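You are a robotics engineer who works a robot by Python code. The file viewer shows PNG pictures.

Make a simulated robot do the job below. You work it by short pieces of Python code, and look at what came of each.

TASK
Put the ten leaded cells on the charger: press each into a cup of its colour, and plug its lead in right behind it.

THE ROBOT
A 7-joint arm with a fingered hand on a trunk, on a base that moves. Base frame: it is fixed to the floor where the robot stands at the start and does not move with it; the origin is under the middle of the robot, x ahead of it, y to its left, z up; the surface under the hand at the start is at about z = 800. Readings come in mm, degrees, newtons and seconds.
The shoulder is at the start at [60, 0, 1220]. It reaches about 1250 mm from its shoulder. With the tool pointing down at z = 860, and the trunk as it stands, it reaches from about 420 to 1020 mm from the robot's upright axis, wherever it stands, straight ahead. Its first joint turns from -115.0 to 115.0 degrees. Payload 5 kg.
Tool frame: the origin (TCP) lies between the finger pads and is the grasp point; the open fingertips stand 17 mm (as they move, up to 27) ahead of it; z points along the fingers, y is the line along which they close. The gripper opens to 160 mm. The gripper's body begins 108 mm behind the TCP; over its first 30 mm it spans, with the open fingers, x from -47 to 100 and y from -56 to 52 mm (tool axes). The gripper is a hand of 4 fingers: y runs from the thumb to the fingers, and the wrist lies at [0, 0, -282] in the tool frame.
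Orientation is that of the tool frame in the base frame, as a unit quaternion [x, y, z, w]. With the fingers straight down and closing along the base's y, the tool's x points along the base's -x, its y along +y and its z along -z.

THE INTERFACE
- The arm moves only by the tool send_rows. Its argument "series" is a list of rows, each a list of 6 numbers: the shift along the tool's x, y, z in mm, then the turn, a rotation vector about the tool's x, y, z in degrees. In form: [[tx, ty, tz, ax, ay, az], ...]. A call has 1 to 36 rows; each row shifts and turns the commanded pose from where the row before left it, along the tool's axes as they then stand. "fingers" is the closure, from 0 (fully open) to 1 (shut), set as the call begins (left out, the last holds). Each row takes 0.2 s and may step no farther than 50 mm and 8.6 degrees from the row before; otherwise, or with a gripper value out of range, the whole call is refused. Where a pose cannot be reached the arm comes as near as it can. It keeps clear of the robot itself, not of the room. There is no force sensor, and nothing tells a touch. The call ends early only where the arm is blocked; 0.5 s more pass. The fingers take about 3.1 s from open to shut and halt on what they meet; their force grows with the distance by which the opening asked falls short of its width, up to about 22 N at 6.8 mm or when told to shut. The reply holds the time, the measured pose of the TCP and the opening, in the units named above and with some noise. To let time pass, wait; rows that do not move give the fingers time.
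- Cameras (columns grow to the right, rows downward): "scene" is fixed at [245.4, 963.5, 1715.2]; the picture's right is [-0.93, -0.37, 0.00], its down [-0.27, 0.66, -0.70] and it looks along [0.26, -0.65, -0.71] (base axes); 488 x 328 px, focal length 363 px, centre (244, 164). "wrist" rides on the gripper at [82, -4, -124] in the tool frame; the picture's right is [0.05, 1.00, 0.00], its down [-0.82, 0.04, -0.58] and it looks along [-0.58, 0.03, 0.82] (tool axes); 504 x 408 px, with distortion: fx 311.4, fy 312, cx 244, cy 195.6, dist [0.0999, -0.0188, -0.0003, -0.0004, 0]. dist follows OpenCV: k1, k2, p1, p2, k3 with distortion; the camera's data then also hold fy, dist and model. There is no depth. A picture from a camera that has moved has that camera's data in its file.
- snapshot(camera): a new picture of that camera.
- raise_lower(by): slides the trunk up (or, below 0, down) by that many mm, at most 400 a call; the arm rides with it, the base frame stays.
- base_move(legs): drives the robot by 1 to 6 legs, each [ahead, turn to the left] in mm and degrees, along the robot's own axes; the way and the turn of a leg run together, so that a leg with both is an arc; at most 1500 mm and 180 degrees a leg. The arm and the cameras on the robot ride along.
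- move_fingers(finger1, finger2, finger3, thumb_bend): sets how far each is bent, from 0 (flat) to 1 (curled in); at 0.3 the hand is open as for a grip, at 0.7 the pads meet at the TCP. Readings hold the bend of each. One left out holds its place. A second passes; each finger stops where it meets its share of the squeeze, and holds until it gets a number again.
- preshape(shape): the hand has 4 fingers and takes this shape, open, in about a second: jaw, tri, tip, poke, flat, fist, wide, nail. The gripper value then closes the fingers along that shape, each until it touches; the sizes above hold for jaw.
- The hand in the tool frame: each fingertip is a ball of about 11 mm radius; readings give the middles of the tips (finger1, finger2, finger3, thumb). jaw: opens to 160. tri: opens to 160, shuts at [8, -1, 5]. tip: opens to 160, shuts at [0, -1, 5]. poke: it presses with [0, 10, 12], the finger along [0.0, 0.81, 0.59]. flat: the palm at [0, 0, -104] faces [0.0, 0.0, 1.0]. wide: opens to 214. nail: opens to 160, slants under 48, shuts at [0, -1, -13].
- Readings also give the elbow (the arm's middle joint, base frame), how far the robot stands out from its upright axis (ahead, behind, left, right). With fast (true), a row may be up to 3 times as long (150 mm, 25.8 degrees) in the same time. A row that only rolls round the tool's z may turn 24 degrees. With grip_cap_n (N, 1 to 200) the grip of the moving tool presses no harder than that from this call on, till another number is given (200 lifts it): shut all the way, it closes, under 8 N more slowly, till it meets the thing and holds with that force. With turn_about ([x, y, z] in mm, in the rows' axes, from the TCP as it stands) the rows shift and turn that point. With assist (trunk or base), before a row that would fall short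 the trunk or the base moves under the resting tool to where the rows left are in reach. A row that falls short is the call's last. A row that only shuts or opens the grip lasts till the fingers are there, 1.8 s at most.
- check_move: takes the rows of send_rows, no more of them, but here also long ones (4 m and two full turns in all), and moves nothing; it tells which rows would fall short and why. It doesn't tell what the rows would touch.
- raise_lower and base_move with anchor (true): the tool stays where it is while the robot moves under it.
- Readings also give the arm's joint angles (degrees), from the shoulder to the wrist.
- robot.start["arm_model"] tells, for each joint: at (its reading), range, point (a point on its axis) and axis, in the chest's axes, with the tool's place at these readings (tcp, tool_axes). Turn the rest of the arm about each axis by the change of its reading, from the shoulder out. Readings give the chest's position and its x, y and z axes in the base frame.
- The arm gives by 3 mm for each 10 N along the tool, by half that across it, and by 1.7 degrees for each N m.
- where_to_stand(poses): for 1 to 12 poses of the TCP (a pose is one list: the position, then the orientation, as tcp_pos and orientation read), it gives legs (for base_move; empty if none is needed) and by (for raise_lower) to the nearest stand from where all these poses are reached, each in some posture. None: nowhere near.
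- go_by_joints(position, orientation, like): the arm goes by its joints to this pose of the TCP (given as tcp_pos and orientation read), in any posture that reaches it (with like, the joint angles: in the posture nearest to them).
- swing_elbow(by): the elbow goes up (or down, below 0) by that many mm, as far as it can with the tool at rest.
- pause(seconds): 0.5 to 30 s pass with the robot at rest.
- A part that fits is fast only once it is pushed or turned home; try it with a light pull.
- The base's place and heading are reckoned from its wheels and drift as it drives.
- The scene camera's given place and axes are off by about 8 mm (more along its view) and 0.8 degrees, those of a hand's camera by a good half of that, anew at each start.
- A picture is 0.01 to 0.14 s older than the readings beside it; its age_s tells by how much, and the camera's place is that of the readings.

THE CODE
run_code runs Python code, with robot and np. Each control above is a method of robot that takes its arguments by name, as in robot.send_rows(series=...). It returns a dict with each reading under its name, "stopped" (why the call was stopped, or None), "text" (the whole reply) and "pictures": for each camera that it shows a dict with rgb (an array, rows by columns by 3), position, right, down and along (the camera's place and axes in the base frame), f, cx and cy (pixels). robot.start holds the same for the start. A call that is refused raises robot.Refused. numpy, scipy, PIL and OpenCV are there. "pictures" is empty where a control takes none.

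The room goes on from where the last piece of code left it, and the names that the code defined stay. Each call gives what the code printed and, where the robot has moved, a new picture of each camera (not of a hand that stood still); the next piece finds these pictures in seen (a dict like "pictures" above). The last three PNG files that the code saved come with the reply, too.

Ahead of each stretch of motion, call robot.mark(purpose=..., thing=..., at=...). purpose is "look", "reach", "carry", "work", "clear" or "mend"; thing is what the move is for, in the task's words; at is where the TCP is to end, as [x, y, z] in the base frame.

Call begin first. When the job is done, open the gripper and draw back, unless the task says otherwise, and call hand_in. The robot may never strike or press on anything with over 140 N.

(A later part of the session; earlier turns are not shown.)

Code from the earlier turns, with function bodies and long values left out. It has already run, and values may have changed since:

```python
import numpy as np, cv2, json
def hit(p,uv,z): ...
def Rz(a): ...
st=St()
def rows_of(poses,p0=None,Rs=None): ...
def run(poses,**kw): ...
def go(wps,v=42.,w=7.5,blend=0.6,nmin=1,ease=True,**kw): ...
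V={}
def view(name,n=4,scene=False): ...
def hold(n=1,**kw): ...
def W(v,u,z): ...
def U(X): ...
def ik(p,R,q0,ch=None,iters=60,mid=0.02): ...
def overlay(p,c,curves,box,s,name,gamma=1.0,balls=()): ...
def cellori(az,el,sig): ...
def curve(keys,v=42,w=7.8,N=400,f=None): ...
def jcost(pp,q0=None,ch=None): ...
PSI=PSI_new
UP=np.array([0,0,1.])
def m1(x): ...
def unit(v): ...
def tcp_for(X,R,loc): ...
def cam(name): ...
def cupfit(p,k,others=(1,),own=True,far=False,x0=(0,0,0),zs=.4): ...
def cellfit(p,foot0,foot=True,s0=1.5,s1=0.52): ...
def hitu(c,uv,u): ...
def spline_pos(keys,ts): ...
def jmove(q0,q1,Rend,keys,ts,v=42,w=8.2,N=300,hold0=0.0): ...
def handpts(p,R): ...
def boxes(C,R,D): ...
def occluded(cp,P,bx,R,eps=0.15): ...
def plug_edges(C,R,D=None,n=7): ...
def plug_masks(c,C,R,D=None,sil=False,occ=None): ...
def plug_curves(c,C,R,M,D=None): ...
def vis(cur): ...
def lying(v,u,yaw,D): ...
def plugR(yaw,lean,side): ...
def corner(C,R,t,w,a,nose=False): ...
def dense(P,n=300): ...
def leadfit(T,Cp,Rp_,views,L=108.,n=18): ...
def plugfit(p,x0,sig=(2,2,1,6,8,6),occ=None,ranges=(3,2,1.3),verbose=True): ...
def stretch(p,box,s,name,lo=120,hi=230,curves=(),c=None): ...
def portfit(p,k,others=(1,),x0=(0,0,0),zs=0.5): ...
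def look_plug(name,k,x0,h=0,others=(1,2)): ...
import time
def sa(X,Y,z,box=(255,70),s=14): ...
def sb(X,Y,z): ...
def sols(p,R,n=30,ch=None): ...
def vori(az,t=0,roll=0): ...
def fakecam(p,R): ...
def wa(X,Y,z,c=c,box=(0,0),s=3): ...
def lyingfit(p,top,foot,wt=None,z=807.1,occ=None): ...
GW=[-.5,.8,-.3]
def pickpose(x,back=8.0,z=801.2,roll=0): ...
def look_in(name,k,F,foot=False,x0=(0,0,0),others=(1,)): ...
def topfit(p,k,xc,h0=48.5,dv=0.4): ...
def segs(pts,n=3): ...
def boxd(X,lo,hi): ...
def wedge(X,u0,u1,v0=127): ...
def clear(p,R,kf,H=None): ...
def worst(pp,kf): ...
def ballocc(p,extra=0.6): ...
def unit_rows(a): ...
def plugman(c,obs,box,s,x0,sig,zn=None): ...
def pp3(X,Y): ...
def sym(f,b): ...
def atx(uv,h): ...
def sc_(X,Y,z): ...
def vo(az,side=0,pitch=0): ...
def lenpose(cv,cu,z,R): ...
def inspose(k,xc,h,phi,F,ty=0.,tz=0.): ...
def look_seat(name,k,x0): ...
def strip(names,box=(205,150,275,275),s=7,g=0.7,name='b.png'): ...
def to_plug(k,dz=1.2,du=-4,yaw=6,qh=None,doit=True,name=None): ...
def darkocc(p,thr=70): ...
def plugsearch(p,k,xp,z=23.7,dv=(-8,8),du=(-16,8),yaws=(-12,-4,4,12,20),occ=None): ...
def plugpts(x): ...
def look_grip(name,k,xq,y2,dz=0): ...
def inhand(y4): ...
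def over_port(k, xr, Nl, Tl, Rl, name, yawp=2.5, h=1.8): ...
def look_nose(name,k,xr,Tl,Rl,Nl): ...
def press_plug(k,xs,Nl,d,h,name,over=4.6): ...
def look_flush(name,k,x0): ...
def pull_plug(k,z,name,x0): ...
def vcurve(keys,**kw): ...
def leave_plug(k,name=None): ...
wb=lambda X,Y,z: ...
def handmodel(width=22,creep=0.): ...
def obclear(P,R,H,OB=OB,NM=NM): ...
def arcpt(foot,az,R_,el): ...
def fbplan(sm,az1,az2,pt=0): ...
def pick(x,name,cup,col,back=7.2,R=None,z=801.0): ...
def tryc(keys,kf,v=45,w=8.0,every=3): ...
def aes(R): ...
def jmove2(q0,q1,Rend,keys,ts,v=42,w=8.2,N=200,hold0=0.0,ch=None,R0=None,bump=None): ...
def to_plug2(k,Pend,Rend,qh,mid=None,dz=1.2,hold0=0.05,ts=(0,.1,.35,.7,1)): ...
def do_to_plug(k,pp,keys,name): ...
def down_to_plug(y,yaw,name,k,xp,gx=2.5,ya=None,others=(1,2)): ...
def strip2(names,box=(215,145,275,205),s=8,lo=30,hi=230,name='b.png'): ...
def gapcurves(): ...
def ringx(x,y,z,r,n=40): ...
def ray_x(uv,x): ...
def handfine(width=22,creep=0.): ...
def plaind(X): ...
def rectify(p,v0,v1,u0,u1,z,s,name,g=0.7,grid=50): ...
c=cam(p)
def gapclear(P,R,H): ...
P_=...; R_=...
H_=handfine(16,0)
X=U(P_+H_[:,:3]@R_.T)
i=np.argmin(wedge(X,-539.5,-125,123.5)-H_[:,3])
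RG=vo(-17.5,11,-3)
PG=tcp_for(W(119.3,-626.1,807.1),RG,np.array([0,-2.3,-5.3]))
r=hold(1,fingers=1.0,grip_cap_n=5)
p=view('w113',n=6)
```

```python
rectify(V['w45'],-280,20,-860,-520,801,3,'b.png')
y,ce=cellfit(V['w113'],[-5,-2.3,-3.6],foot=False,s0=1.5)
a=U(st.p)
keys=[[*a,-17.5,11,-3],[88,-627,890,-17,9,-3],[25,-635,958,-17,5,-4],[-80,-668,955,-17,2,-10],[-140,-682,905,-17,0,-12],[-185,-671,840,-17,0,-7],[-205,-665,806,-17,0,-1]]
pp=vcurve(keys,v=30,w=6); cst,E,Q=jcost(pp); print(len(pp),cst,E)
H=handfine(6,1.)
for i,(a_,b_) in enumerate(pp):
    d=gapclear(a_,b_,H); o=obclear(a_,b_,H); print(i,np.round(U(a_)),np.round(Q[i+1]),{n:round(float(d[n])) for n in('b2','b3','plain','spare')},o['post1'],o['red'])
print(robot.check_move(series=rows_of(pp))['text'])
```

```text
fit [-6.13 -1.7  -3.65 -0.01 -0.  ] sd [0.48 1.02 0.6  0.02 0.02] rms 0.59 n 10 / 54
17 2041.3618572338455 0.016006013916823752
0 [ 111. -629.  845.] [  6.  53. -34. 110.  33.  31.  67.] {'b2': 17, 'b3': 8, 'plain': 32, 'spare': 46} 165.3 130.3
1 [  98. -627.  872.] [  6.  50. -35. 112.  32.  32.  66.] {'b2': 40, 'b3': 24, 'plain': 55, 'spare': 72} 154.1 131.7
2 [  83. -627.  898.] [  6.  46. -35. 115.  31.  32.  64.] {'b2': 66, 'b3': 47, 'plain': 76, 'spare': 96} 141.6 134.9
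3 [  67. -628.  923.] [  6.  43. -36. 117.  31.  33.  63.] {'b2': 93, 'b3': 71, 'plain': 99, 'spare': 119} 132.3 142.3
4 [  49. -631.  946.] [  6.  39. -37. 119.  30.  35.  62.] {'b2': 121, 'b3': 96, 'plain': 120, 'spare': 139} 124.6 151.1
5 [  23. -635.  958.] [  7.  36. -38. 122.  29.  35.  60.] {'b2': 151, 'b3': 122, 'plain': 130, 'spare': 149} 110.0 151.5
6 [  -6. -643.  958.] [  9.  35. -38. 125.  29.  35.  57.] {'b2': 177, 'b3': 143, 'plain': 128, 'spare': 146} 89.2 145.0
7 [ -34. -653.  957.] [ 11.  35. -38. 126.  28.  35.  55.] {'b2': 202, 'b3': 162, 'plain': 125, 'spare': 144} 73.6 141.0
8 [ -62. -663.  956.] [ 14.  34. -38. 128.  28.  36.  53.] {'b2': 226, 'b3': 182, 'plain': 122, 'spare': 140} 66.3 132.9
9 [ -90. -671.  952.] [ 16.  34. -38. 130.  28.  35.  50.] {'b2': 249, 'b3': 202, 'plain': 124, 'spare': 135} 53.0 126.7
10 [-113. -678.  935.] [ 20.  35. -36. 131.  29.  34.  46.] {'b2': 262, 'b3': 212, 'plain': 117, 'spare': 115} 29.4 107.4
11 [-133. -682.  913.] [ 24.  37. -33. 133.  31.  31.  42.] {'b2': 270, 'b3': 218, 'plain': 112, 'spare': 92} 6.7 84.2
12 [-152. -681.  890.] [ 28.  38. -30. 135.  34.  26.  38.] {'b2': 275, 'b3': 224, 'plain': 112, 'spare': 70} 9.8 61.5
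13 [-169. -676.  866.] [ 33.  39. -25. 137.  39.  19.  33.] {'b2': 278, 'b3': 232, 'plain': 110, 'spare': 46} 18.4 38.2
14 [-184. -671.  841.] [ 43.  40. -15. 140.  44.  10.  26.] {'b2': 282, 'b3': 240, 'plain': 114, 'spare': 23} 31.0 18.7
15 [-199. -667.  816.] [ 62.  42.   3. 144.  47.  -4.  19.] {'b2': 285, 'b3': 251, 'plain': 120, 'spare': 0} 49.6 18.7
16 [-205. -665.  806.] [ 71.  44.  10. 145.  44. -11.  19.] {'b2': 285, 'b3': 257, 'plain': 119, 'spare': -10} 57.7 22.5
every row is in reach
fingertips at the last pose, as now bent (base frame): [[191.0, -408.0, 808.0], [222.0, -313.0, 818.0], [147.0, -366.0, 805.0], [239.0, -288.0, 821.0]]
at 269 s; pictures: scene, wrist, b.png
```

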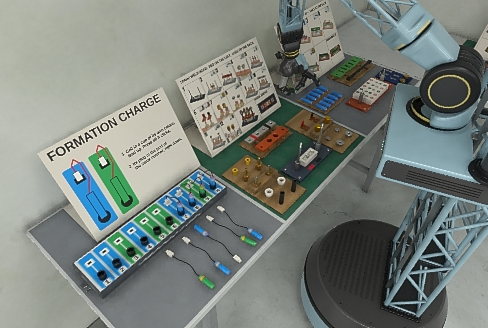

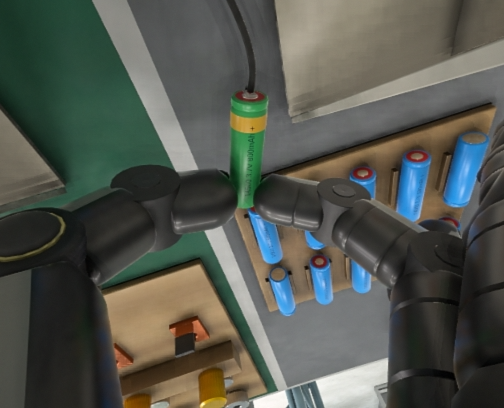

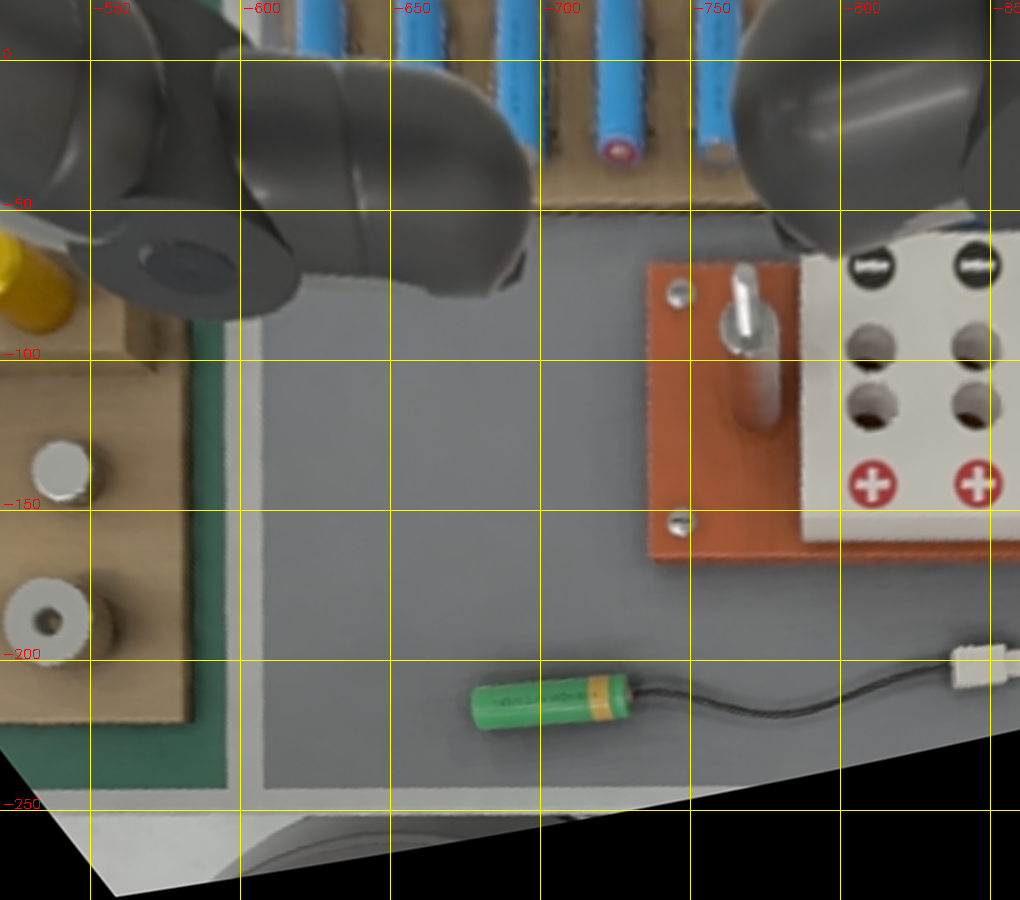

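```python
RL=vo(-30,10,0); PL=tcp_for(W(-197,-653,807.4),RL,np.array([0,-2.0,-3.6])); l=U(PL); print(l)
keys=[[*a,-17.5,11,-3],[88,-627,890,-17.5,11,-3],[25,-635,958,-20,11,-4],[-78,-668,955,-27,10,-10],[-137,-685,905,-30,10,-12],[-178,-666,842,-30,10,-7],[l[0],l[1],l[2]+5,-30,10,-1]]
pp=vcurve(keys,v=28,w=6); cst,E,Q=jcost(pp); print(len(pp),cst,E)
for i,(a_,b_) in enumerate(pp+[(PL,RL)]):
    d=gapclear(a_,b_,H); o=obclear(a_,b_,H); X=U(a_+H[:,:3]@b_.T)
    print(i,np.round(U(a_)),np.round(Q[min(i+1,len(pp))]),{n:round(float(d[n])) for n in('b2','b3','plain','spare','table')},o['post1'],o['red'],round((boxd(X,[-222,-584,700],[38,-450,807])-H[:,3]).min()),round((boxd(X,[-202,-560,700],[-60,-450,840])-H[:,3]).min()))
print(robot.check_move(series=rows_of(pp+[(PL,RL)]))['text'])
```

```text
[-198.3  -655.25  804.2 ]
18 1431.131705200124 0.002761063715635345
0 [ 111. -629.  845.] [  6.  54. -34. 109.  33.  31.  67.] {'b2': 16, 'b3': 8, 'plain': 32, 'spare': 46, 'table': 45} 165.5 130.4 83 173
1 [ 100. -627.  870.] [  4.  51. -36. 112.  32.  32.  67.] {'b2': 36, 'b3': 23, 'plain': 55, 'spare': 71, 'table': 70} 155.2 132.3 89 164
2 [  86. -627.  894.] [  3.  48. -37. 114.  31.  32.  67.] {'b2': 59, 'b3': 43, 'plain': 76, 'spare': 95, 'table': 94} 143.9 136.5 100 158
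3 [  71. -628.  917.] [  2.  45. -39. 116.  30.  33.  67.] {'b2': 83, 'b3': 65, 'plain': 99, 'spare': 119, 'table': 117} 135.6 144.4 116 155
4 [  55. -630.  940.] [  1.  42. -41. 118.  28.  34.  67.] {'b2': 107, 'b3': 87, 'plain': 121, 'spare': 141, 'table': 139} 129.9 154.7 135 156
5 [  33. -634.  956.] [ -0.  40. -43. 121.  27.  35.  68.] {'b2': 133, 'b3': 110, 'plain': 137, 'spare': 158, 'table': 156} 122.4 162.2 151 154
6 [   6. -639.  958.] [  0.  39. -44. 123.  27.  35.  67.] {'b2': 156, 'b3': 130, 'plain': 138, 'spare': 158, 'table': 157} 105.1 157.7 152 143
7 [ -20. -648.  957.] [  2.  38. -44. 125.  27.  35.  66.] {'b2': 178, 'b3': 147, 'plain': 137, 'spare': 157, 'table': 157} 90.6 154.9 153 135
8 [ -46. -657.  957.] [  4.  38. -45. 127.  27.  36.  65.] {'b2': 199, 'b3': 166, 'plain': 136, 'spare': 154, 'table': 156} 82.7 147.0 154 132
9 [ -72. -666.  955.] [  5.  38. -45. 128.  27.  36.  64.] {'b2': 221, 'b3': 185, 'plain': 135, 'spare': 152, 'table': 154} 70.2 143.7 155 133
10 [ -97. -674.  947.] [  8.  38. -45. 130.  27.  35.  63.] {'b2': 239, 'b3': 200, 'plain': 129, 'spare': 143, 'table': 146} 57.0 135.0 150 130
11 [-117. -681.  929.] [ 11.  39. -43. 131.  29.  33.  61.] {'b2': 247, 'b3': 207, 'plain': 116, 'spare': 124, 'table': 128} 38.7 116.3 136 119
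12 [-134. -685.  908.] [ 14.  41. -40. 133.  31.  30.  58.] {'b2': 253, 'b3': 212, 'plain': 105, 'spare': 103, 'table': 107} 26.6 95.1 119 106
13 [-151. -682.  886.] [ 17.  42. -37. 135.  34.  25.  56.] {'b2': 256, 'b3': 218, 'plain': 98, 'spare': 82, 'table': 85} 28.0 73.7 98 89
14 [-165. -674.  864.] [ 21.  42. -32. 138.  38.  18.  52.] {'b2': 256, 'b3': 223, 'plain': 94, 'spare': 60, 'table': 63} 33.2 54.1 74 69
15 [-179. -666.  841.] [ 28.  43. -24. 141.  42.   9.  48.] {'b2': 256, 'b3': 230, 'plain': 96, 'spare': 39, 'table': 41} 43.9 40.3 51 45
16 [-193. -658.  818.] [ 42.  43.  -9. 144.  45.  -6.  45.] {'b2': 258, 'b3': 241, 'plain': 103, 'spare': 18, 'table': 19} 61.6 38.2 29 22
17 [-198. -655.  809.] [ 48.  44.  -2. 146.  43. -12.  46.] {'b2': 259, 'b3': 246, 'plain': 108, 'spare': 10, 'table': 10} 70.2 41.0 21 14
18 [-198. -655.  804.] [ 48.  44.  -2. 146.  43. -12.  46.] {'b2': 257, 'b3': 246, 'plain': 107, 'spare': 6, 'table': 6} 71.4 39.4 19 12
every row is in reach
fingertips at the last pose, as now bent (base frame): [[179.0, -389.0, 826.0], [230.0, -302.0, 818.0], [145.0, -339.0, 820.0], [253.0, -282.0, 816.0]]
at 269 s; pictures: scene, wrist
```

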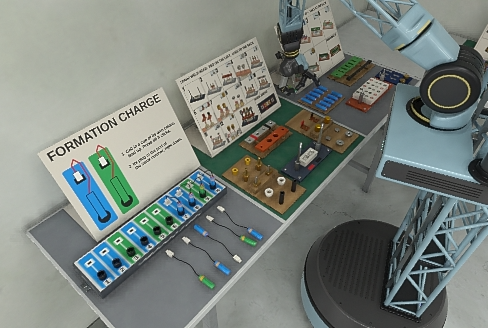

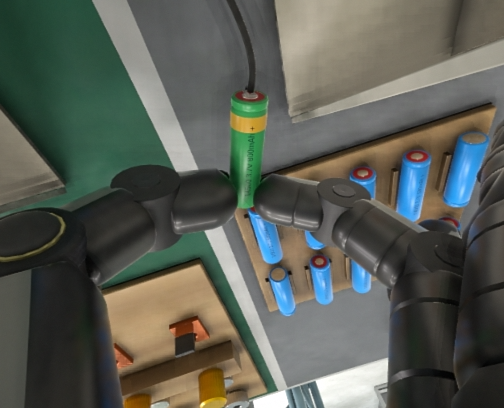

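```python
RL=vo(-30,10,0); PL=tcp_for(W(-190,-657,807.4),RL,np.array([0,-2.0,-3.6])); l=U(PL)
keys=[[*a,-17.5,11,-3],[88,-627,890,-17.5,11,-3],[25,-635,960,-20,11,-4],[-78,-668,957,-27,10,-10],[-137,-685,905,-30,10,-12],[-174,-669,842,-30,10,-7],[l[0],l[1],l[2]+7,-30,10,-1]]
pp=vcurve(keys,v=27,w=6); assert 'every row is in reach' in robot.check_move(series=rows_of(pp))['text']
robot.mark(purpose='carry',thing='green cell to the free mat, to grip it at its lead end',at=[float(v) for v in PL])
run(pp); time.sleep(0.4)
p=view('w114',n=6,scene=True); stretch(p['scene'],(270,50,400,140),8,'a.png',0,255); print(st.last['fingertips'])
```

```text
t 273.7 stop None tcp [ 244.3 -300.   813.4] err [ 2.18 -0.71  2.2 ] rot err [-0.04  0.21 -0.1 ] w 5.3 J [45.5, 43.6, -5.1, 144.8, 41.1, -10.1, 48.1]
[[29.9, 109.1, -1.6], [0.3, 12.9, -11.1], [-29.5, 99.7, 1.8], [-0.3, -16.5, -13.9]]
at 274 s; pictures: scene, wrist, a.png
```

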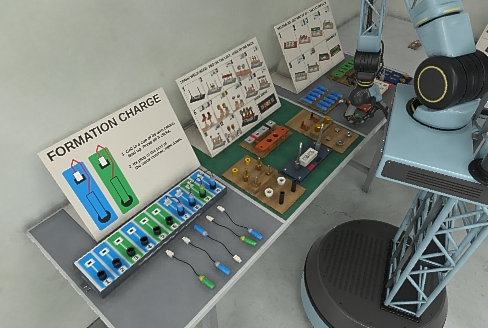

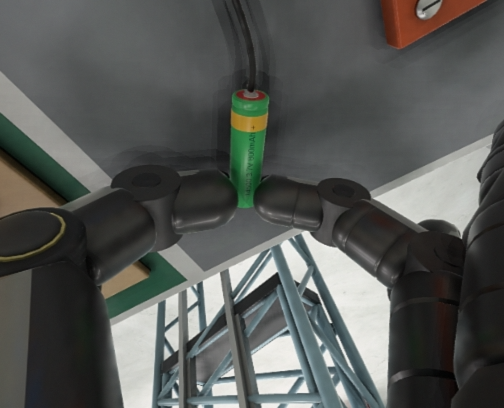

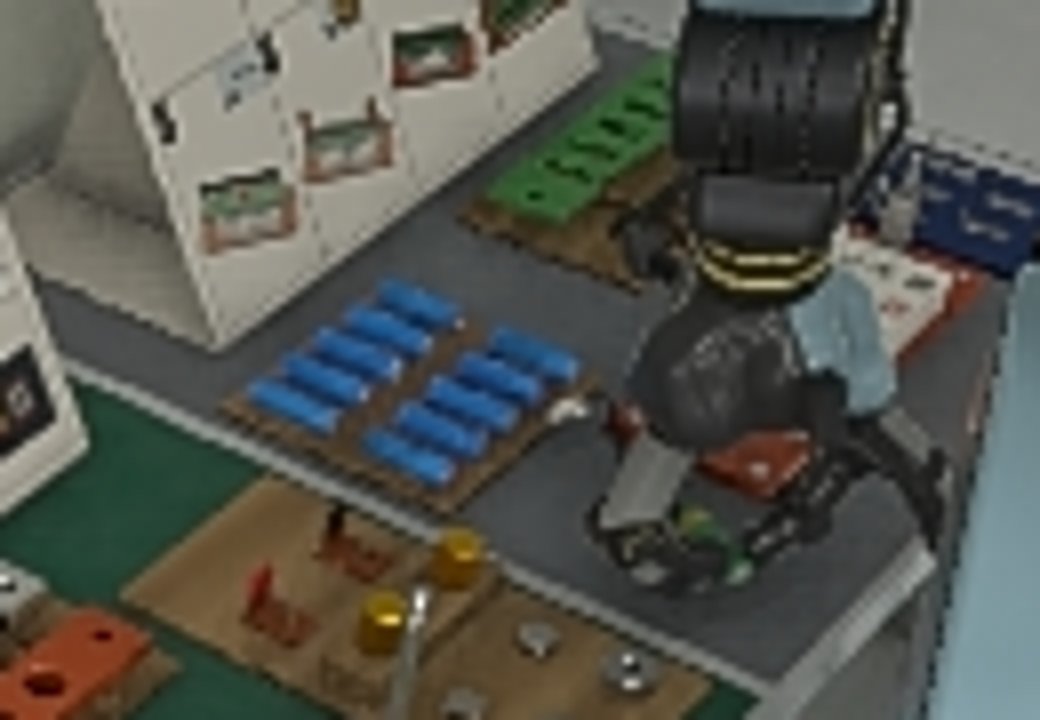

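```python
go([(PL-UP*1.6,RL)],v=4.5,ease=False)
robot.mark(purpose='reach',thing='green cell, at its lead end',at=[float(v) for v in PL+RL[:,0]*36.3])
hold(3,fingers=0.89,grip_cap_n=5); time.sleep(0.3)
p=view('w115',n=6); c=cam(p); print(st.last['fingertips'])
t_=U(PL+RL@np.array([43.4,-2,-3.6])); f_=U(PL+RL@np.array([-6.1,-2,-3.6]))
x,cu=lyingfit(p,t_[:2],f_[:2],GW); overlay(p,c,cu,(150,60,350,260),5,'a.png',0.6); print(st.R.T@(W(x[0],x[1],807.1)-st.p))
```

```text
t 274.8 stop None tcp [ 243.1 -301.4  803.3] err [ 0.98 -2.11  0.7 ] rot err [0.24 0.08 0.01] w 5.5 J [49.1, 44.9, -1.8, 144.9, 39.3, -13.3, 49.1]
t 276.7 stop None tcp [ 243.6 -302.   803.3] err [ 1.48 -2.71  0.7 ] rot err [0.24 0.08 0.01] w 18.6 J [49.2, 45.1, -1.7, 144.9, 39.3, -13.4, 49.1]
[[29.7, 124.1, -15.2], [0.8, 19.8, -12.2], [-29.5, 124.0, -15.1], [0.0, -22.3, -14.1]]
fit [-151.74 -677.97  -30.14] sd [0.39 0.5  1.01] rms 0.58 n 15 / 52
[43.62 -2.73 -5.05]
at 277 s; pictures: scene, wrist, a.png
```

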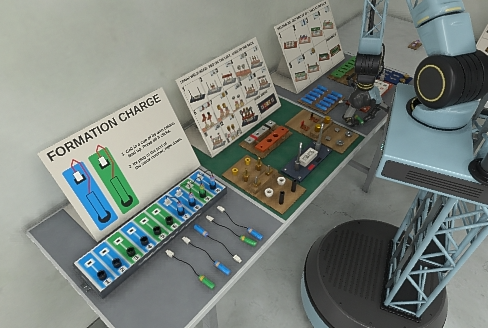

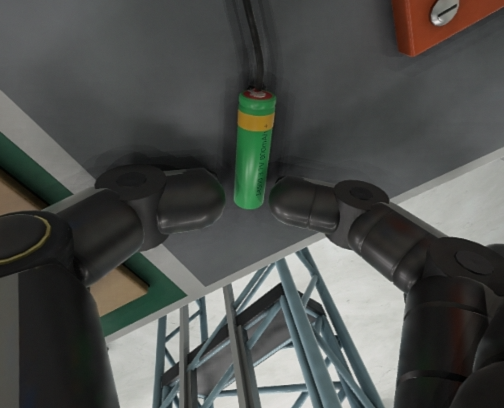

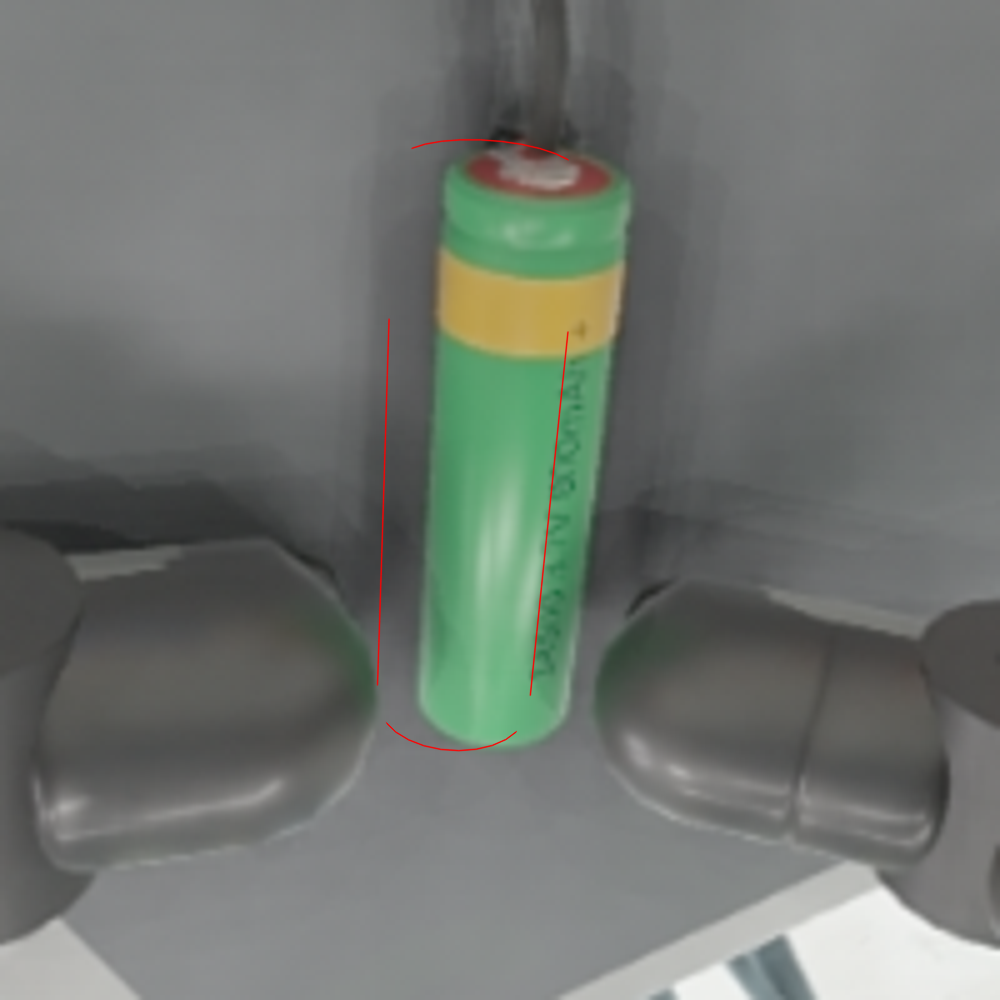

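```python
t_=U(st.p+RL@np.array([43.4,1.8,-5.])); f_=U(st.p+RL@np.array([-6.1,0.8,-5.]))
x,cu=lyingfit(p,t_[:2],f_[:2],GW); overlay(p,c,cu,(150,60,350,260),5,'a.png',0.6); print(st.R.T@(W(x[0],x[1],807.1)-st.p))
Pg,Rg=pickpose(x,back=7.2,z=801.0); print(U(Pg))
q1=ik(Pg+UP*24,Rg,st.last['joint angles'],iters=30)[0]; print(q1)
a=U(Pg+UP*24); az0=x[2]; k=4
for keys in ([[*a,az0,0,0],[a[0]+12,a[1]-8,875,az0,-3,0],[-100,-680,955,az0,-4,-2],[-20,-600,1010,az0+4,12,-8],[0,-300,1050,-18,45,-22],[-4,46*k-26,995,6,86,-27],[0,46*k-2,935,10,90,-27]],
             [[*a,az0,0,0],[a[0]+12,a[1]-8,875,az0,-3,0],[-100,-680,955,az0,0,-2],[-20,-600,1010,az0+4,22,-10],[0,-300,1050,-18,55,-24],[-4,46*k-26,995,6,86,-27],[0,46*k-2,935,10,90,-27]]):
    pp=curve(keys,v=45,w=8); cst,E,Q=jcost(pp,q0=q1); print(len(pp),round(cst),round(E,2),np.abs(np.diff(Q,axis=0)).max().round(1),np.round(Q[::2]).astype(int).tolist(),np.round(Q[-1]))
```

```text
fit [-153.47 -681.49  -30.19] sd [0.14 0.2  0.37] rms 0.55 n 40 / 52
[43.88  1.12 -4.37]
[-160.85 -679.85  801.  ]
[ 59.91  41.06   2.   140.97  33.08  -2.42  46.82]
26 4904 2.35 18.9 [[60, 41, 2, 141, 33, -2, 47], [44, 34, -14, 138, 33, 14, 50], [25, 28, -30, 134, 25, 27, 63], [7, 23, -36, 136, 20, 20, 77], [-27, 24, -55, 143, 15, 9, 97], [-57, 35, -70, 145, 20, 8, 110], [-76, 50, -75, 142, 27, 14, 121], [-88, 65, -78, 137, 32, 22, 131], [-96, 78, -80, 129, 34, 30, 139], [-101, 89, -82, 121, 34, 38, 147], [-103, 99, -85, 111, 35, 45, 154], [-102, 108, -90, 100, 35, 51, 161], [-101, 118, -96, 89, 36, 54, 170], [-99, 128, -101, 83, 42, 57, 172]] [ -99.  128. -101.   83.   42.   57.  172.]
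27 5228 23.37 18.9 [[60, 41, 2, 141, 33, -2, 47], [45, 34, -14, 139, 33, 13, 49], [28, 27, -27, 137, 27, 21, 61], [8, 22, -35, 141, 24, 10, 74], [-26, 24, -53, 147, 29, -4, 86], [-57, 38, -68, 147, 43, -4, 93], [-78, 60, -77, 145, 54, 10, 102], [-91, 80, -82, 139, 54, 25, 116], [-98, 93, -85, 132, 51, 36, 128], [-102, 101, -88, 124, 48, 44, 138], [-103, 108, -91, 114, 46, 50, 145], [-103, 114, -95, 104, 45, 55, 152], [-101, 119, -100, 94, 44, 58, 160], [-99, 128, -104, 85, 45, 58, 170]] [ -98.  130. -105.   83.   46.   59.  172.]
at 277 s; pictures: a.png
```

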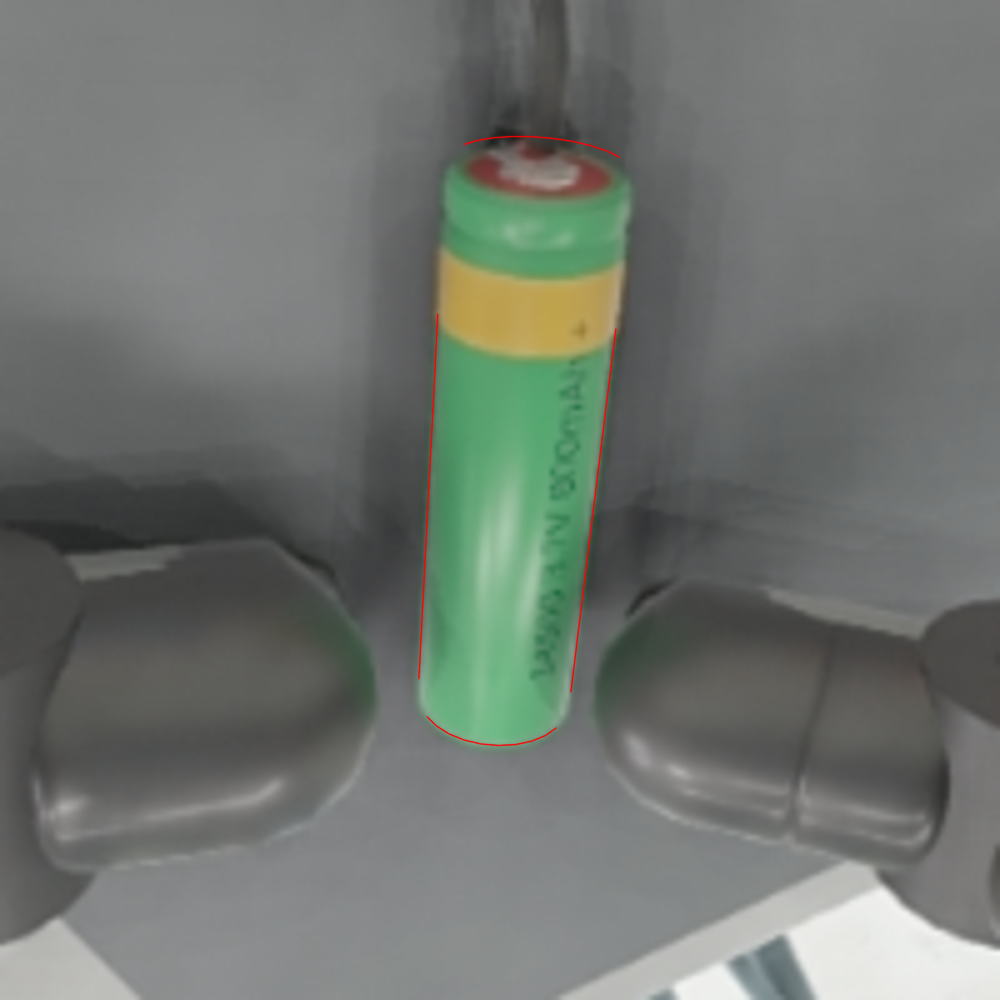

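```python
Pg,Rg=pickpose(x,back=7.6,z=801.0); P1=Pg+UP*24; a=U(P1)
Rend=cellori(10,90,-27); Pend=W(0,46*k-2,935)
q2=ik(Pend,Rend,[-64,70,-8,91,99,-82,70],iters=60)[0]; print(q2)
def tab(pp,Q,kf,step=1):
    for i,(a_,b_) in list(enumerate(pp))[::step]:
        g_=b_.T@-UP; e=clear(a_,b_,kf)
        print(i,np.round(U(a_)),np.round(Q[i+1]),'el',round(np.degrees(np.arcsin(-g_[0]))),'sig',round(np.degrees(np.arctan2(g_[1],g_[2]))),'azx',round(np.degrees(np.arctan2(b_[1,0],b_[0,0]))-PSI),min(e.values()),min(e,key=e.get))
keysP=[P1,W(a[0]+18,a[1]-8,880),W(-85,-670,960),W(10,-560,1010),W(30,-250,1040),W(0,46*k-40,1000),Pend]
pp=jmove2(q1,q2,Rend,keysP,[0,.06,.16,.3,.58,.92,1],hold0=0.0,R0=Rg,v=45,w=8)
cst,E,Q=jcost(pp,q0=q1); print(len(pp),cst,E); tab(pp,Q,3)
```

```text
[-64.47  72.59 -11.24  83.27 100.11 -82.89  64.33]
26 1796.8245146138597 25.70833304092353
0 [-157. -684.  842.] [ 59.  38.   2. 142.  34.  -4.  48.] el 2 sig -1 azx -31 43 table
1 [-142. -687.  883.] [ 55.  32.   1. 145.  36.  -8.  49.] el 8 sig -5 azx -31 84 table
2 [-120. -681.  922.] [ 50.  27.  -0. 147.  39. -11.  50.] el 14 sig -7 azx -30 122 table
3 [ -91. -672.  955.] [ 44.  22.  -1. 147.  43. -14.  50.] el 20 sig -9 azx -29 153 table
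4 [ -58. -653.  977.] [ 39.  20.  -0. 147.  47. -18.  50.] el 25 sig -11 azx -26 174 table
5 [ -29. -623.  992.] [ 34.  19.   1. 147.  50. -22.  49.] el 28 sig -12 azx -23 175 posts
6 [  -4. -588. 1003.] [ 29.  19.   3. 147.  53. -25.  49.] el 31 sig -14 azx -19 168 posts
7 [  14. -548. 1012.] [ 24.  19.   6. 147.  56. -30.  49.] el 34 sig -15 azx -15 164 posts
8 [  25. -506. 1020.] [ 19.  19.   8. 147.  59. -34.  50.] el 36 sig -17 azx -11 163 posts
9 [  31. -462. 1026.] [ 15.  20.  11. 147.  62. -39.  50.] el 39 sig -19 azx -7 163 posts
10 [  33. -417. 1031.] [ 10.  21.  13. 147.  65. -43.  50.] el 41 sig -21 azx -2 160 posts
11 [  33. -373. 1035.] [  6.  22.  16. 147.  67. -47.  51.] el 43 sig -23 azx 3 156 posts
12 [  32. -328. 1038.] [  1.  24.  18. 147.  69. -52.  51.] el 45 sig -25 azx 7 151 posts
13 [  31. -284. 1040.] [ -3.  26.  20. 146.  71. -57.  52.] el 47 sig -27 azx 12 151 posts
14 [  30. -239. 1040.] [ -8.  29.  22. 143.  72. -62.  53.] el 50 sig -30 azx 16 154 posts
15 [  28. -194. 1039.] [-12.  32.  23. 141.  74. -67.  53.] el 52 sig -32 azx 20 150 leads
16 [  25. -150. 1038.] [-16.  35.  23. 137.  75. -71.  54.] el 55 sig -34 azx 24 124 leads
17 [  22. -105. 1036.] [-20.  38.  24. 134.  75. -76.  55.] el 58 sig -37 azx 27 107 leads
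18 [  18.  -61. 1033.] [-24.  42.  23. 130.  76. -80.  56.] el 61 sig -39 azx 29 97 leads
19 [  13.  -17. 1029.] [-28.  45.  23. 125.  76. -83.  57.] el 65 sig -40 azx 32 93 leads
20 [   9.   27. 1024.] [-32.  49.  22. 119.  77. -87.  58.] el 69 sig -42 azx 33 88 leads
21 [   5.   72. 1018.] [-35.  53.  21. 113.  77. -91.  59.] el 73 sig -43 azx 34 83 leads
22 [   1.  115. 1009.] [-39.  57.  20. 105.  78. -94.  60.] el 78 sig -43 azx 32 76 leads
23 [ -0. 155. 991.] [-43.  63.  18.  95.  79. -98.  62.] el 85 sig -39 azx 26 53 leads
24 [ -0. 176. 952.] [ -46.   70.   15.   87.   80. -100.   64.] el 89 sig -43 azx 27 26 leads
25 [ -0. 182. 935.] [ -47.   73.   14.   83.   81. -101.   64.] el 90 sig -27 azx 10 14 leads
at 277 s; pictures: none, as the robot has not moved
```

```python
keysP=[P1,W(a[0]+22,a[1]-8,878),W(-65,-672,955),W(55,-565,995),W(85,-280,1015),W(10,46*k-50,1000),Pend]
best=[]
for b3 in (0,-15):
  for b5 in (-15,0,15):
    for b6 in (10,22,34):
      for b7 in (0,15):
        try: pp=jmove2(q1,q2,Rend,keysP,[0,.06,.17,.31,.56,.91,1],R0=Rg,v=46,w=8,bump=[0,0,b3,0,b5,b6,b7],N=80)
        except Exception as e: continue
        cst,E,Q=jcost(pp,q0=q1); G=np.array([b_.T@-UP for _,b_ in pp]); el=np.degrees(np.arcsin(-G[:,0])); sg=np.degrees(np.arctan2(G[:,1],G[:,2]))
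        i=np.argmin(np.abs(el-78))
        print(b3,b5,b6,b7,len(pp),round(cst),round(E,1),'J4',Q[:,3].max().round(),'end',np.round(Q[-1]),'el min',el.min().round(),'sig',sg[:-2].min().round(),sg[:-2].max().round(),'at78',sg[i].round())
```

```text
0 -15 10 0 26 1742 0.0 J4 146.0 end [ -46.   73.   16.   83.   80. -102.   64.] el min 2.0 sig -46.0 -1.0 at78 -44.0
0 -15 10 15 26 1751 0.0 J4 146.0 end [ -45.   74.   18.   83.   78. -103.   64.] el min 2.0 sig -24.0 -1.0 at78 -24.0
0 -15 22 0 27 1807 0.0 J4 145.0 end [-50.  72.  10.  83.  84. -98.  65.] el min 2.0 sig -34.0 -1.0 at78 -31.0
0 -15 22 15 27 1813 0.0 J4 145.0 end [ -47.   73.   14.   83.   81. -100.   65.] el min 2.0 sig -15.0 2.0 at78 -13.0
0 -15 34 0 27 2034 0.0 J4 143.0 end [-59.  72.  -3.  83.  94. -89.  65.] el min 1.0 sig -26.0 1.0 at78 -26.0
0 -15 34 15 27 1998 0.0 J4 143.0 end [-55.  72.   3.  83.  90. -93.  65.] el min 1.0 sig -10.0 8.0 at78 -7.0
0 0 10 0 26 1719 0.0 J4 146.0 end [-49.  73.  11.  83.  84. -98.  65.] el min 2.0 sig -30.0 -1.0 at78 -30.0
0 0 10 15 26 1727 0.0 J4 146.0 end [ -47.   73.   14.   83.   81. -101.   65.] el min 2.0 sig -8.0 1.0 at78 -7.0
0 0 22 0 26 1873 0.0 J4 145.0 end [-53.  72.   5.  83.  88. -94.  65.] el min 2.0 sig -19.0 -1.0 at78 -19.0
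0 0 22 15 26 1877 0.0 J4 145.0 end [-50.  72.  10.  83.  84. -98.  65.] el min 2.0 sig -2.0 8.0 at78 0.0
0 0 34 0 27 2139 0.0 J4 143.0 end [-64.  73. -11.  83. 100. -83.  64.] el min 1.0 sig -14.0 7.0 at78 -14.0
0 0 34 15 27 2037 0.0 J4 143.0 end [-58.  72.  -2.  83.  93. -89.  65.] el min 1.0 sig -0.0 14.0 at78 2.0
0 15 10 0 26 1774 0.0 J4 146.0 end [-53.  72.   6.  83.  87. -95.  65.] el min 2.0 sig -15.0 -1.0 at78 -14.0
0 15 10 15 26 1782 0.0 J4 146.0 end [-50.  72.  10.  83.  84. -98.  65.] el min 2.0 sig -3.0 13.0 at78 8.0
0 15 22 0 26 1964 0.0 J4 144.0 end [-57.  72.  -1.  83.  92. -90.  65.] el min 2.0 sig -7.0 5.0 at78 -6.0
0 15 22 15 26 1939 0.0 J4 144.0 end [-53.  72.   6.  83.  87. -95.  65.] el min 2.0 sig -1.0 13.0 at78 12.0
0 15 34 0 27 5330 0.9 J4 143.0 end [ -99.  129. -103.   83.   44.   58.  172.] el min 1.0 sig -3.0 12.0 at78 -3.0
0 15 34 15 27 2273 0.0 J4 143.0 end [-64.  73. -11.  83. 100. -83.  64.] el min 1.0 sig -0.0 18.0 at78 11.0
-15 -15 10 0 27 1688 0.0 J4 146.0 end [-48.  73.  12.  83.  83. -99.  65.] el min 2.0 sig -70.0 -2.0 at78 -66.0
-15 -15 10 15 26 1727 0.0 J4 146.0 end [ -46.   73.   15.   83.   80. -102.   64.] el min 2.0 sig -57.0 -2.0 at78 -52.0
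-15 -15 22 0 27 1829 0.0 J4 145.0 end [-54.  72.   5.  83.  88. -94.  65.] el min 2.0 sig -53.0 -1.0 at78 -49.0
-15 -15 22 15 26 1871 0.0 J4 145.0 end [-50.  72.   9.  83.  85. -97.  65.] el min 2.0 sig -36.0 -1.0 at78 -32.0
-15 -15 34 0 27 2136 0.0 J4 143.0 end [-66.  73. -14.  83. 102. -81.  64.] el min 1.0 sig -41.0 -1.0 at78 -36.0
-15 -15 34 15 27 2075 0.0 J4 143.0 end [-62.  72.  -7.  83.  97. -86.  65.] el min 1.0 sig -24.0 3.0 at78 -19.0
-15 0 10 0 26 1740 0.0 J4 146.0 end [-52.  72.   8.  83.  86. -96.  65.] el min 2.0 sig -53.0 -2.0 at78 -53.0
-15 0 10 15 26 1713 0.0 J4 146.0 end [-49.  73.  11.  83.  83. -99.  65.] el min 2.0 sig -30.0 -2.0 at78 -30.0
-15 0 22 0 26 1900 0.0 J4 145.0 end [-57.  72.  -0.  83.  92. -90.  65.] el min 2.0 sig -36.0 -1.0 at78 -35.0
-15 0 22 15 26 1868 0.0 J4 145.0 end [-53.  72.   5.  83.  88. -95.  65.] el min 2.0 sig -14.0 2.0 at78 -14.0
-15 0 34 0 27 2259 0.0 J4 143.0 end [-72.  75. -22.  83. 109. -75.  62.] el min 1.0 sig -26.0 2.0 at78 -23.0
-15 0 34 15 26 2208 0.0 J4 143.0 end [-65.  73. -13.  83. 101. -82.  64.] el min 1.0 sig -6.0 9.0 at78 -5.0
-15 15 10 0 26 1791 0.0 J4 146.0 end [-55.  72.   3.  83.  90. -93.  65.] el min 2.0 sig -34.0 -2.0 at78 -33.0
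-15 15 10 15 26 1771 0.0 J4 146.0 end [-52.  72.   7.  83.  86. -96.  65.] el min 2.0 sig -7.0 6.0 at78 -6.0
-15 15 22 0 26 1984 0.0 J4 144.0 end [-61.  72.  -6.  83.  96. -86.  65.] el min 2.0 sig -19.0 -1.0 at78 -19.0
-15 15 22 15 26 1930 0.0 J4 144.0 end [-56.  72.   1.  83.  91. -92.  65.] el min 2.0 sig -3.0 9.0 at78 4.0
-15 15 34 0 26 4944 0.2 J4 143.0 end [ -99.  130. -104.   83.   45.   58.  172.] el min 1.0 sig -11.0 8.0 at78 -11.0
-15 15 34 15 26 2491 0.0 J4 143.0 end [-72.  75. -22.  83. 109. -75.  62.] el min 1.0 sig -1.0 15.0 at78 7.0
at 277 s; pictures: none, as the robot has not moved
```

```python
mid=(st.p+Pg)/2+UP*3.5+Rg[:,1]*1.2
go([(mid,vo(x[2],5,0),12),(Pg+UP*2.5-Rg[:,0]*2,Rg,10),(Pg,Rg,4)],w=4,blend=0.3,ease=False)
r=hold(1,fingers=1.0,grip_cap_n=5); assert r['width']>4
robot.mark(purpose='carry',thing='green cell to cup 6',at=[float(v) for v in W(0,46*k,878)])
go([(Pg+UP*24,Rg)],v=8,ease=False); time.sleep(0.4)
p=view('w116',n=6); y,ce=cellfit(p,[-43.3,-2.3,-3.6],foot=True); overlay(p,cam(p),ce,(100,20,400,300),4,'a.png',0.7); print(st.last['fingertips'])
```

```text
t 278.2 stop None tcp [ 266.7 -330.4  800.8] err [ 2.3  -2.37 -0.2 ] rot err [-0.06  0.15 -0.12] w 18.6 J [62.0, 44.5, 4.2, 140.0, 32.6, -5.5, 46.8]
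t 279.5 stop None tcp [ 266.6 -330.5  800.8] err [ 2.2  -2.47 -0.2 ] rot err [-0.12  0.3  -0.02] w 7.2 J [62.0, 44.5, 4.2, 140.0, 32.6, -5.5, 46.8]
t 280.6 stop None tcp [ 266.8 -330.3  825.2] err [ 2.4  -2.27  0.2 ] rot err [-0.01  0.26 -0.02] w 6.9 J [60.0, 41.0, 2.1, 140.9, 33.2, -2.6, 46.7]
fit [-43.41  -2.05  -2.6    0.01  -0.04] sd [0.57 0.38 0.65 0.01 0.01] rms 0.26 n 42 / 68
[[30.2, 103.5, 1.0], [-0.2, 13.1, -12.4], [-30.3, 100.6, 1.8], [0.2, -16.8, -13.5]]
at 281 s; pictures: scene, wrist, a.png
```

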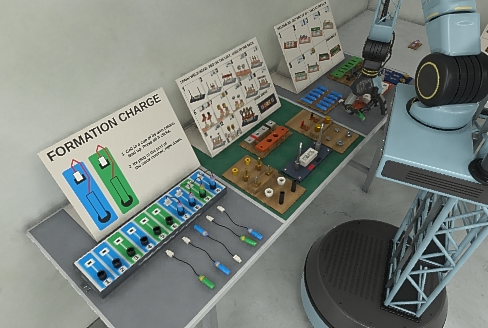

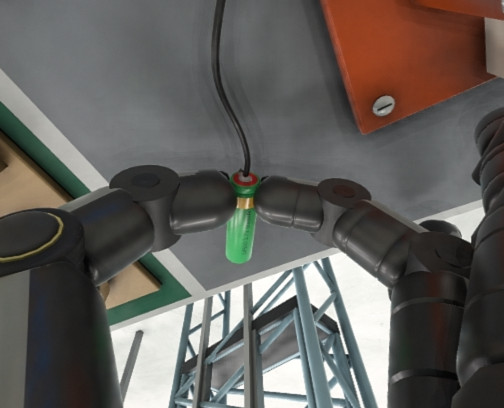

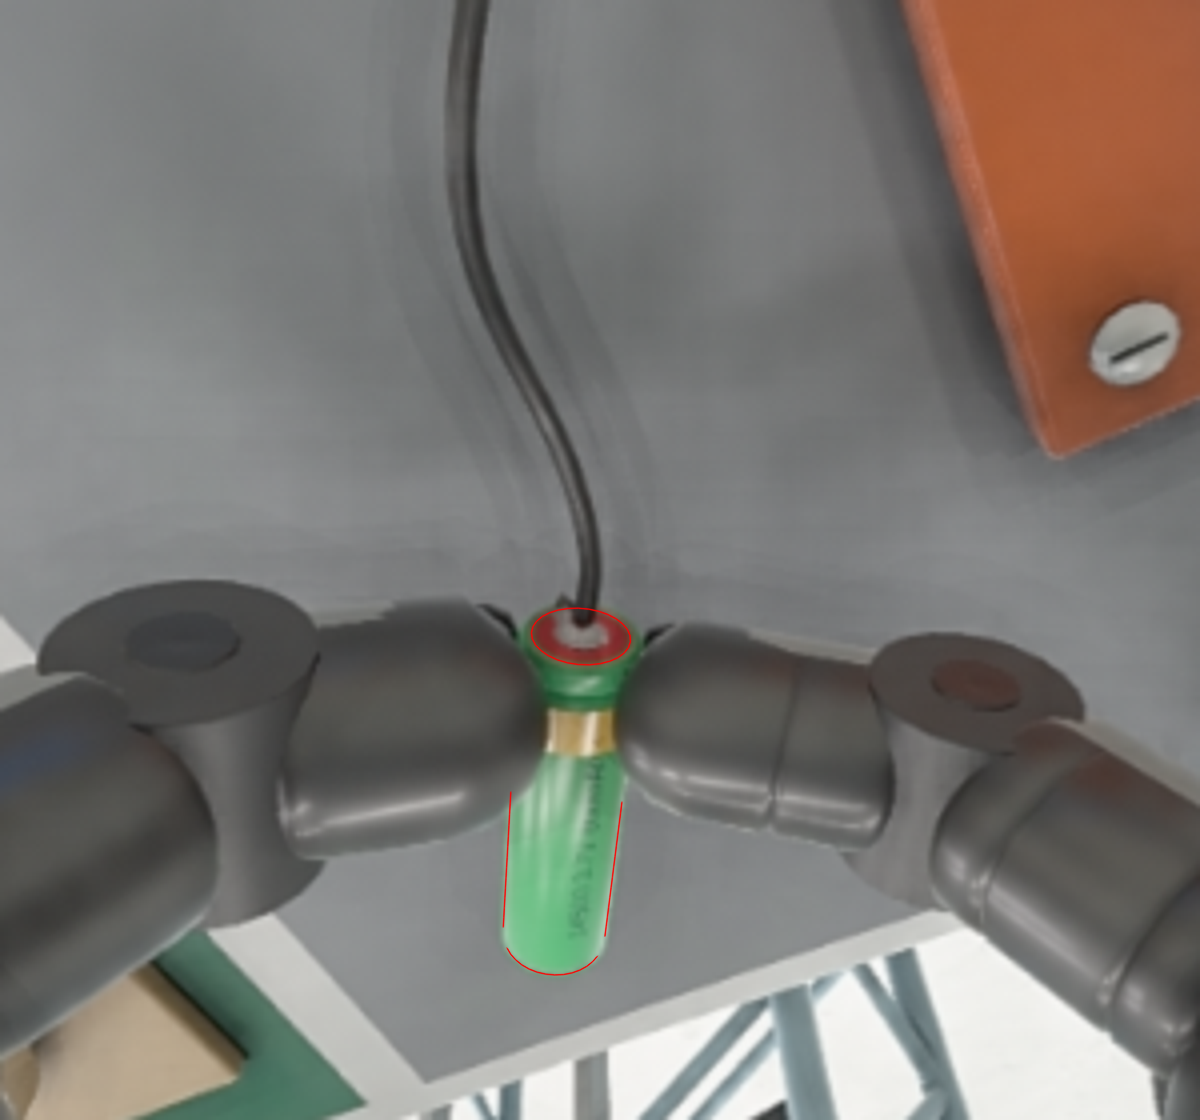

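```python
FT=y[:3].copy(); TY=y[3]
q1=np.array(st.last['joint angles']); a=U(st.p)
keysP=[st.p.copy(),W(a[0]+20,a[1]-7,880),W(-68,-672,958),W(55,-565,997),W(85,-280,1015),W(10,46*k-50,1003),Pend]
pp=jmove2(q1,q2,Rend,keysP,[0,.06,.17,.31,.56,.91,1],v=46,w=8,bump=[0,0,0,0,-15,26,5])
cst,E,Q=jcost(pp); print(len(pp),cst,E); tab(pp,Q,3); print(worst(pp[2:],3))
print(robot.check_move(series=rows_of(pp))['text'])
```

```text
27 1866.6855237531154 0.0034623908322168177
0 [-157. -683.  842.] [ 59.  38.   2. 142.  34.  -2.  47.] el 2 sig 0 azx -31 43 table
1 [-140. -687.  883.] [ 57.  32.   1. 144.  35.  -2.  48.] el 6 sig -1 azx -32 85 table
2 [-114. -684.  920.] [ 54.  27.   1. 145.  36.  -2.  49.] el 10 sig -2 azx -31 121 table
3 [ -82. -676.  949.] [ 50.  23.   0. 144.  38.  -3.  50.] el 15 sig -2 azx -30 150 table
4 [ -45. -661.  968.] [ 46.  21.  -0. 143.  40.  -3.  51.] el 18 sig -2 azx -28 166 table
5 [ -10. -635.  980.] [ 41.  21.  -1. 142.  41.  -4.  52.] el 20 sig -2 azx -26 176 table
6 [  23. -606.  989.] [ 36.  21.  -1. 141.  43.  -5.  52.] el 22 sig -1 azx -23 172 b2
7 [  51. -572.  996.] [ 31.  21.  -1. 140.  45.  -6.  52.] el 24 sig -1 azx -21 152 b2
8 [  70. -532. 1001.] [ 25.  21.  -0. 139.  47.  -8.  53.] el 26 sig -1 azx -19 141 b2
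9 [  81. -489. 1006.] [ 20.  21.   0. 139.  50. -10.  53.] el 28 sig -1 azx -16 134 b2
10 [  87. -444. 1009.] [ 16.  20.   1. 140.  52. -13.  54.] el 29 sig -1 azx -14 132 b2
11 [  89. -400. 1012.] [ 11.  21.   3. 140.  55. -16.  54.] el 31 sig -2 azx -11 132 b2
12 [  89. -355. 1014.] [  7.  21.   5. 140.  57. -19.  54.] el 33 sig -2 azx -8 134 b2
13 [  87. -311. 1015.] [  3.  22.   7. 139.  59. -23.  54.] el 35 sig -3 azx -5 137 b2
14 [  84. -266. 1015.] [ -1.  23.   9. 139.  61. -28.  55.] el 37 sig -4 azx -3 141 b2
15 [  78. -222. 1015.] [ -6.  25.  11. 138.  64. -33.  56.] el 40 sig -5 azx 0 147 b2
16 [  71. -177. 1015.] [-10.  27.  12. 137.  66. -38.  56.] el 43 sig -7 azx 3 146 leads
17 [  64. -133. 1014.] [-15.  29.  14. 135.  67. -43.  57.] el 46 sig -8 azx 6 117 leads
18 [  56.  -89. 1013.] [-19.  32.  15. 132.  69. -49.  57.] el 49 sig -10 azx 9 97 leads
19 [  47.  -45. 1012.] [-23.  35.  16. 129.  71. -55.  58.] el 53 sig -12 azx 11 89 leads
20 [  38.   -1. 1011.] [-28.  39.  16. 125.  72. -61.  59.] el 57 sig -15 azx 14 86 leads
21 [  29.   42. 1009.] [-33.  43.  16. 121.  74. -68.  60.] el 62 sig -17 azx 15 83 leads
22 [  20.   86. 1007.] [-38.  48.  15. 115.  76. -75.  61.] el 68 sig -20 azx 16 76 leads
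23 [  12.  126. 1004.] [-42.  54.  14. 107.  78. -83.  62.] el 75 sig -22 azx 15 63 leads
24 [  6. 155. 988.] [-46.  61.  12.  98.  81. -89.  63.] el 82 sig -24 azx 14 46 leads
25 [  1. 176. 950.] [-50.  69.  10.  88.  84. -95.  65.] el 88 sig -33 azx 18 24 leads
26 [ -0. 182. 935.] [-51.  72.   9.  83.  85. -97.  65.] el 90 sig -27 azx 10 14 leads
{'sign': (165, 15), 'b2': (132, 8), 'b3': (165, 7), 'leads': (14, 24), 'cups': (55, 24), 'deck': (62, 24), 'table': (85, 24), 'posts': (170, 15)}
every row is in reach
fingertips at the last pose, as now bent (base frame): [[628.0, 354.0, 966.0], [670.0, 436.0, 936.0], [631.0, 356.0, 906.0], [685.0, 461.0, 936.0]]
at 281 s; pictures: scene, wrist
```

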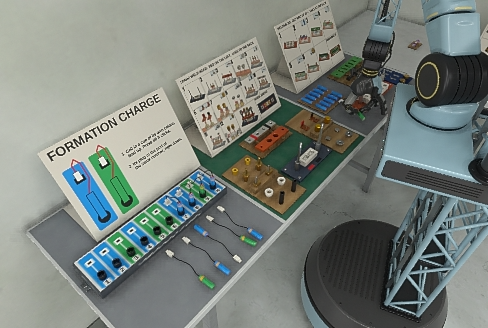

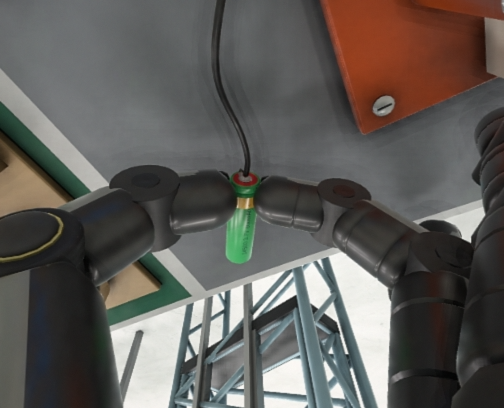

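```python
run(pp); time.sleep(0.6)
p=view('w117',n=6,scene=True); c=cam(p)
xc,cu=cupfit(p,k,others=(1,),far=True,zs=1.5,x0=(1,1.7,-1)); y,ce=cellfit(p,FT,foot=True)
overlay(p,c,cu+ce,(100,60,400,400),3,'a.png',0.7); print(y)
```

```text
t 287.1 stop None tcp [686.2 440.3 936.8] err [ 1.05 -0.69  1.8 ] rot err [-0.06 -0.02  0.08] w 6.6 J [-54.1, 71.5, 3.7, 83.7, 89.0, -93.2, 65.2]
fit [ 0.03  1.34 -2.78] sd [0.18 0.05 0.28] rms 0.32 n 109 / 112
fit [-43.68  -2.    -2.56   0.01   0.01] sd [0.41 0.15 0.52 0.   0.01] rms 0.37 n 46 / 68
[-43.68  -2.    -2.56   0.01   0.01]
at 287 s; pictures: scene, wrist, a.png
```

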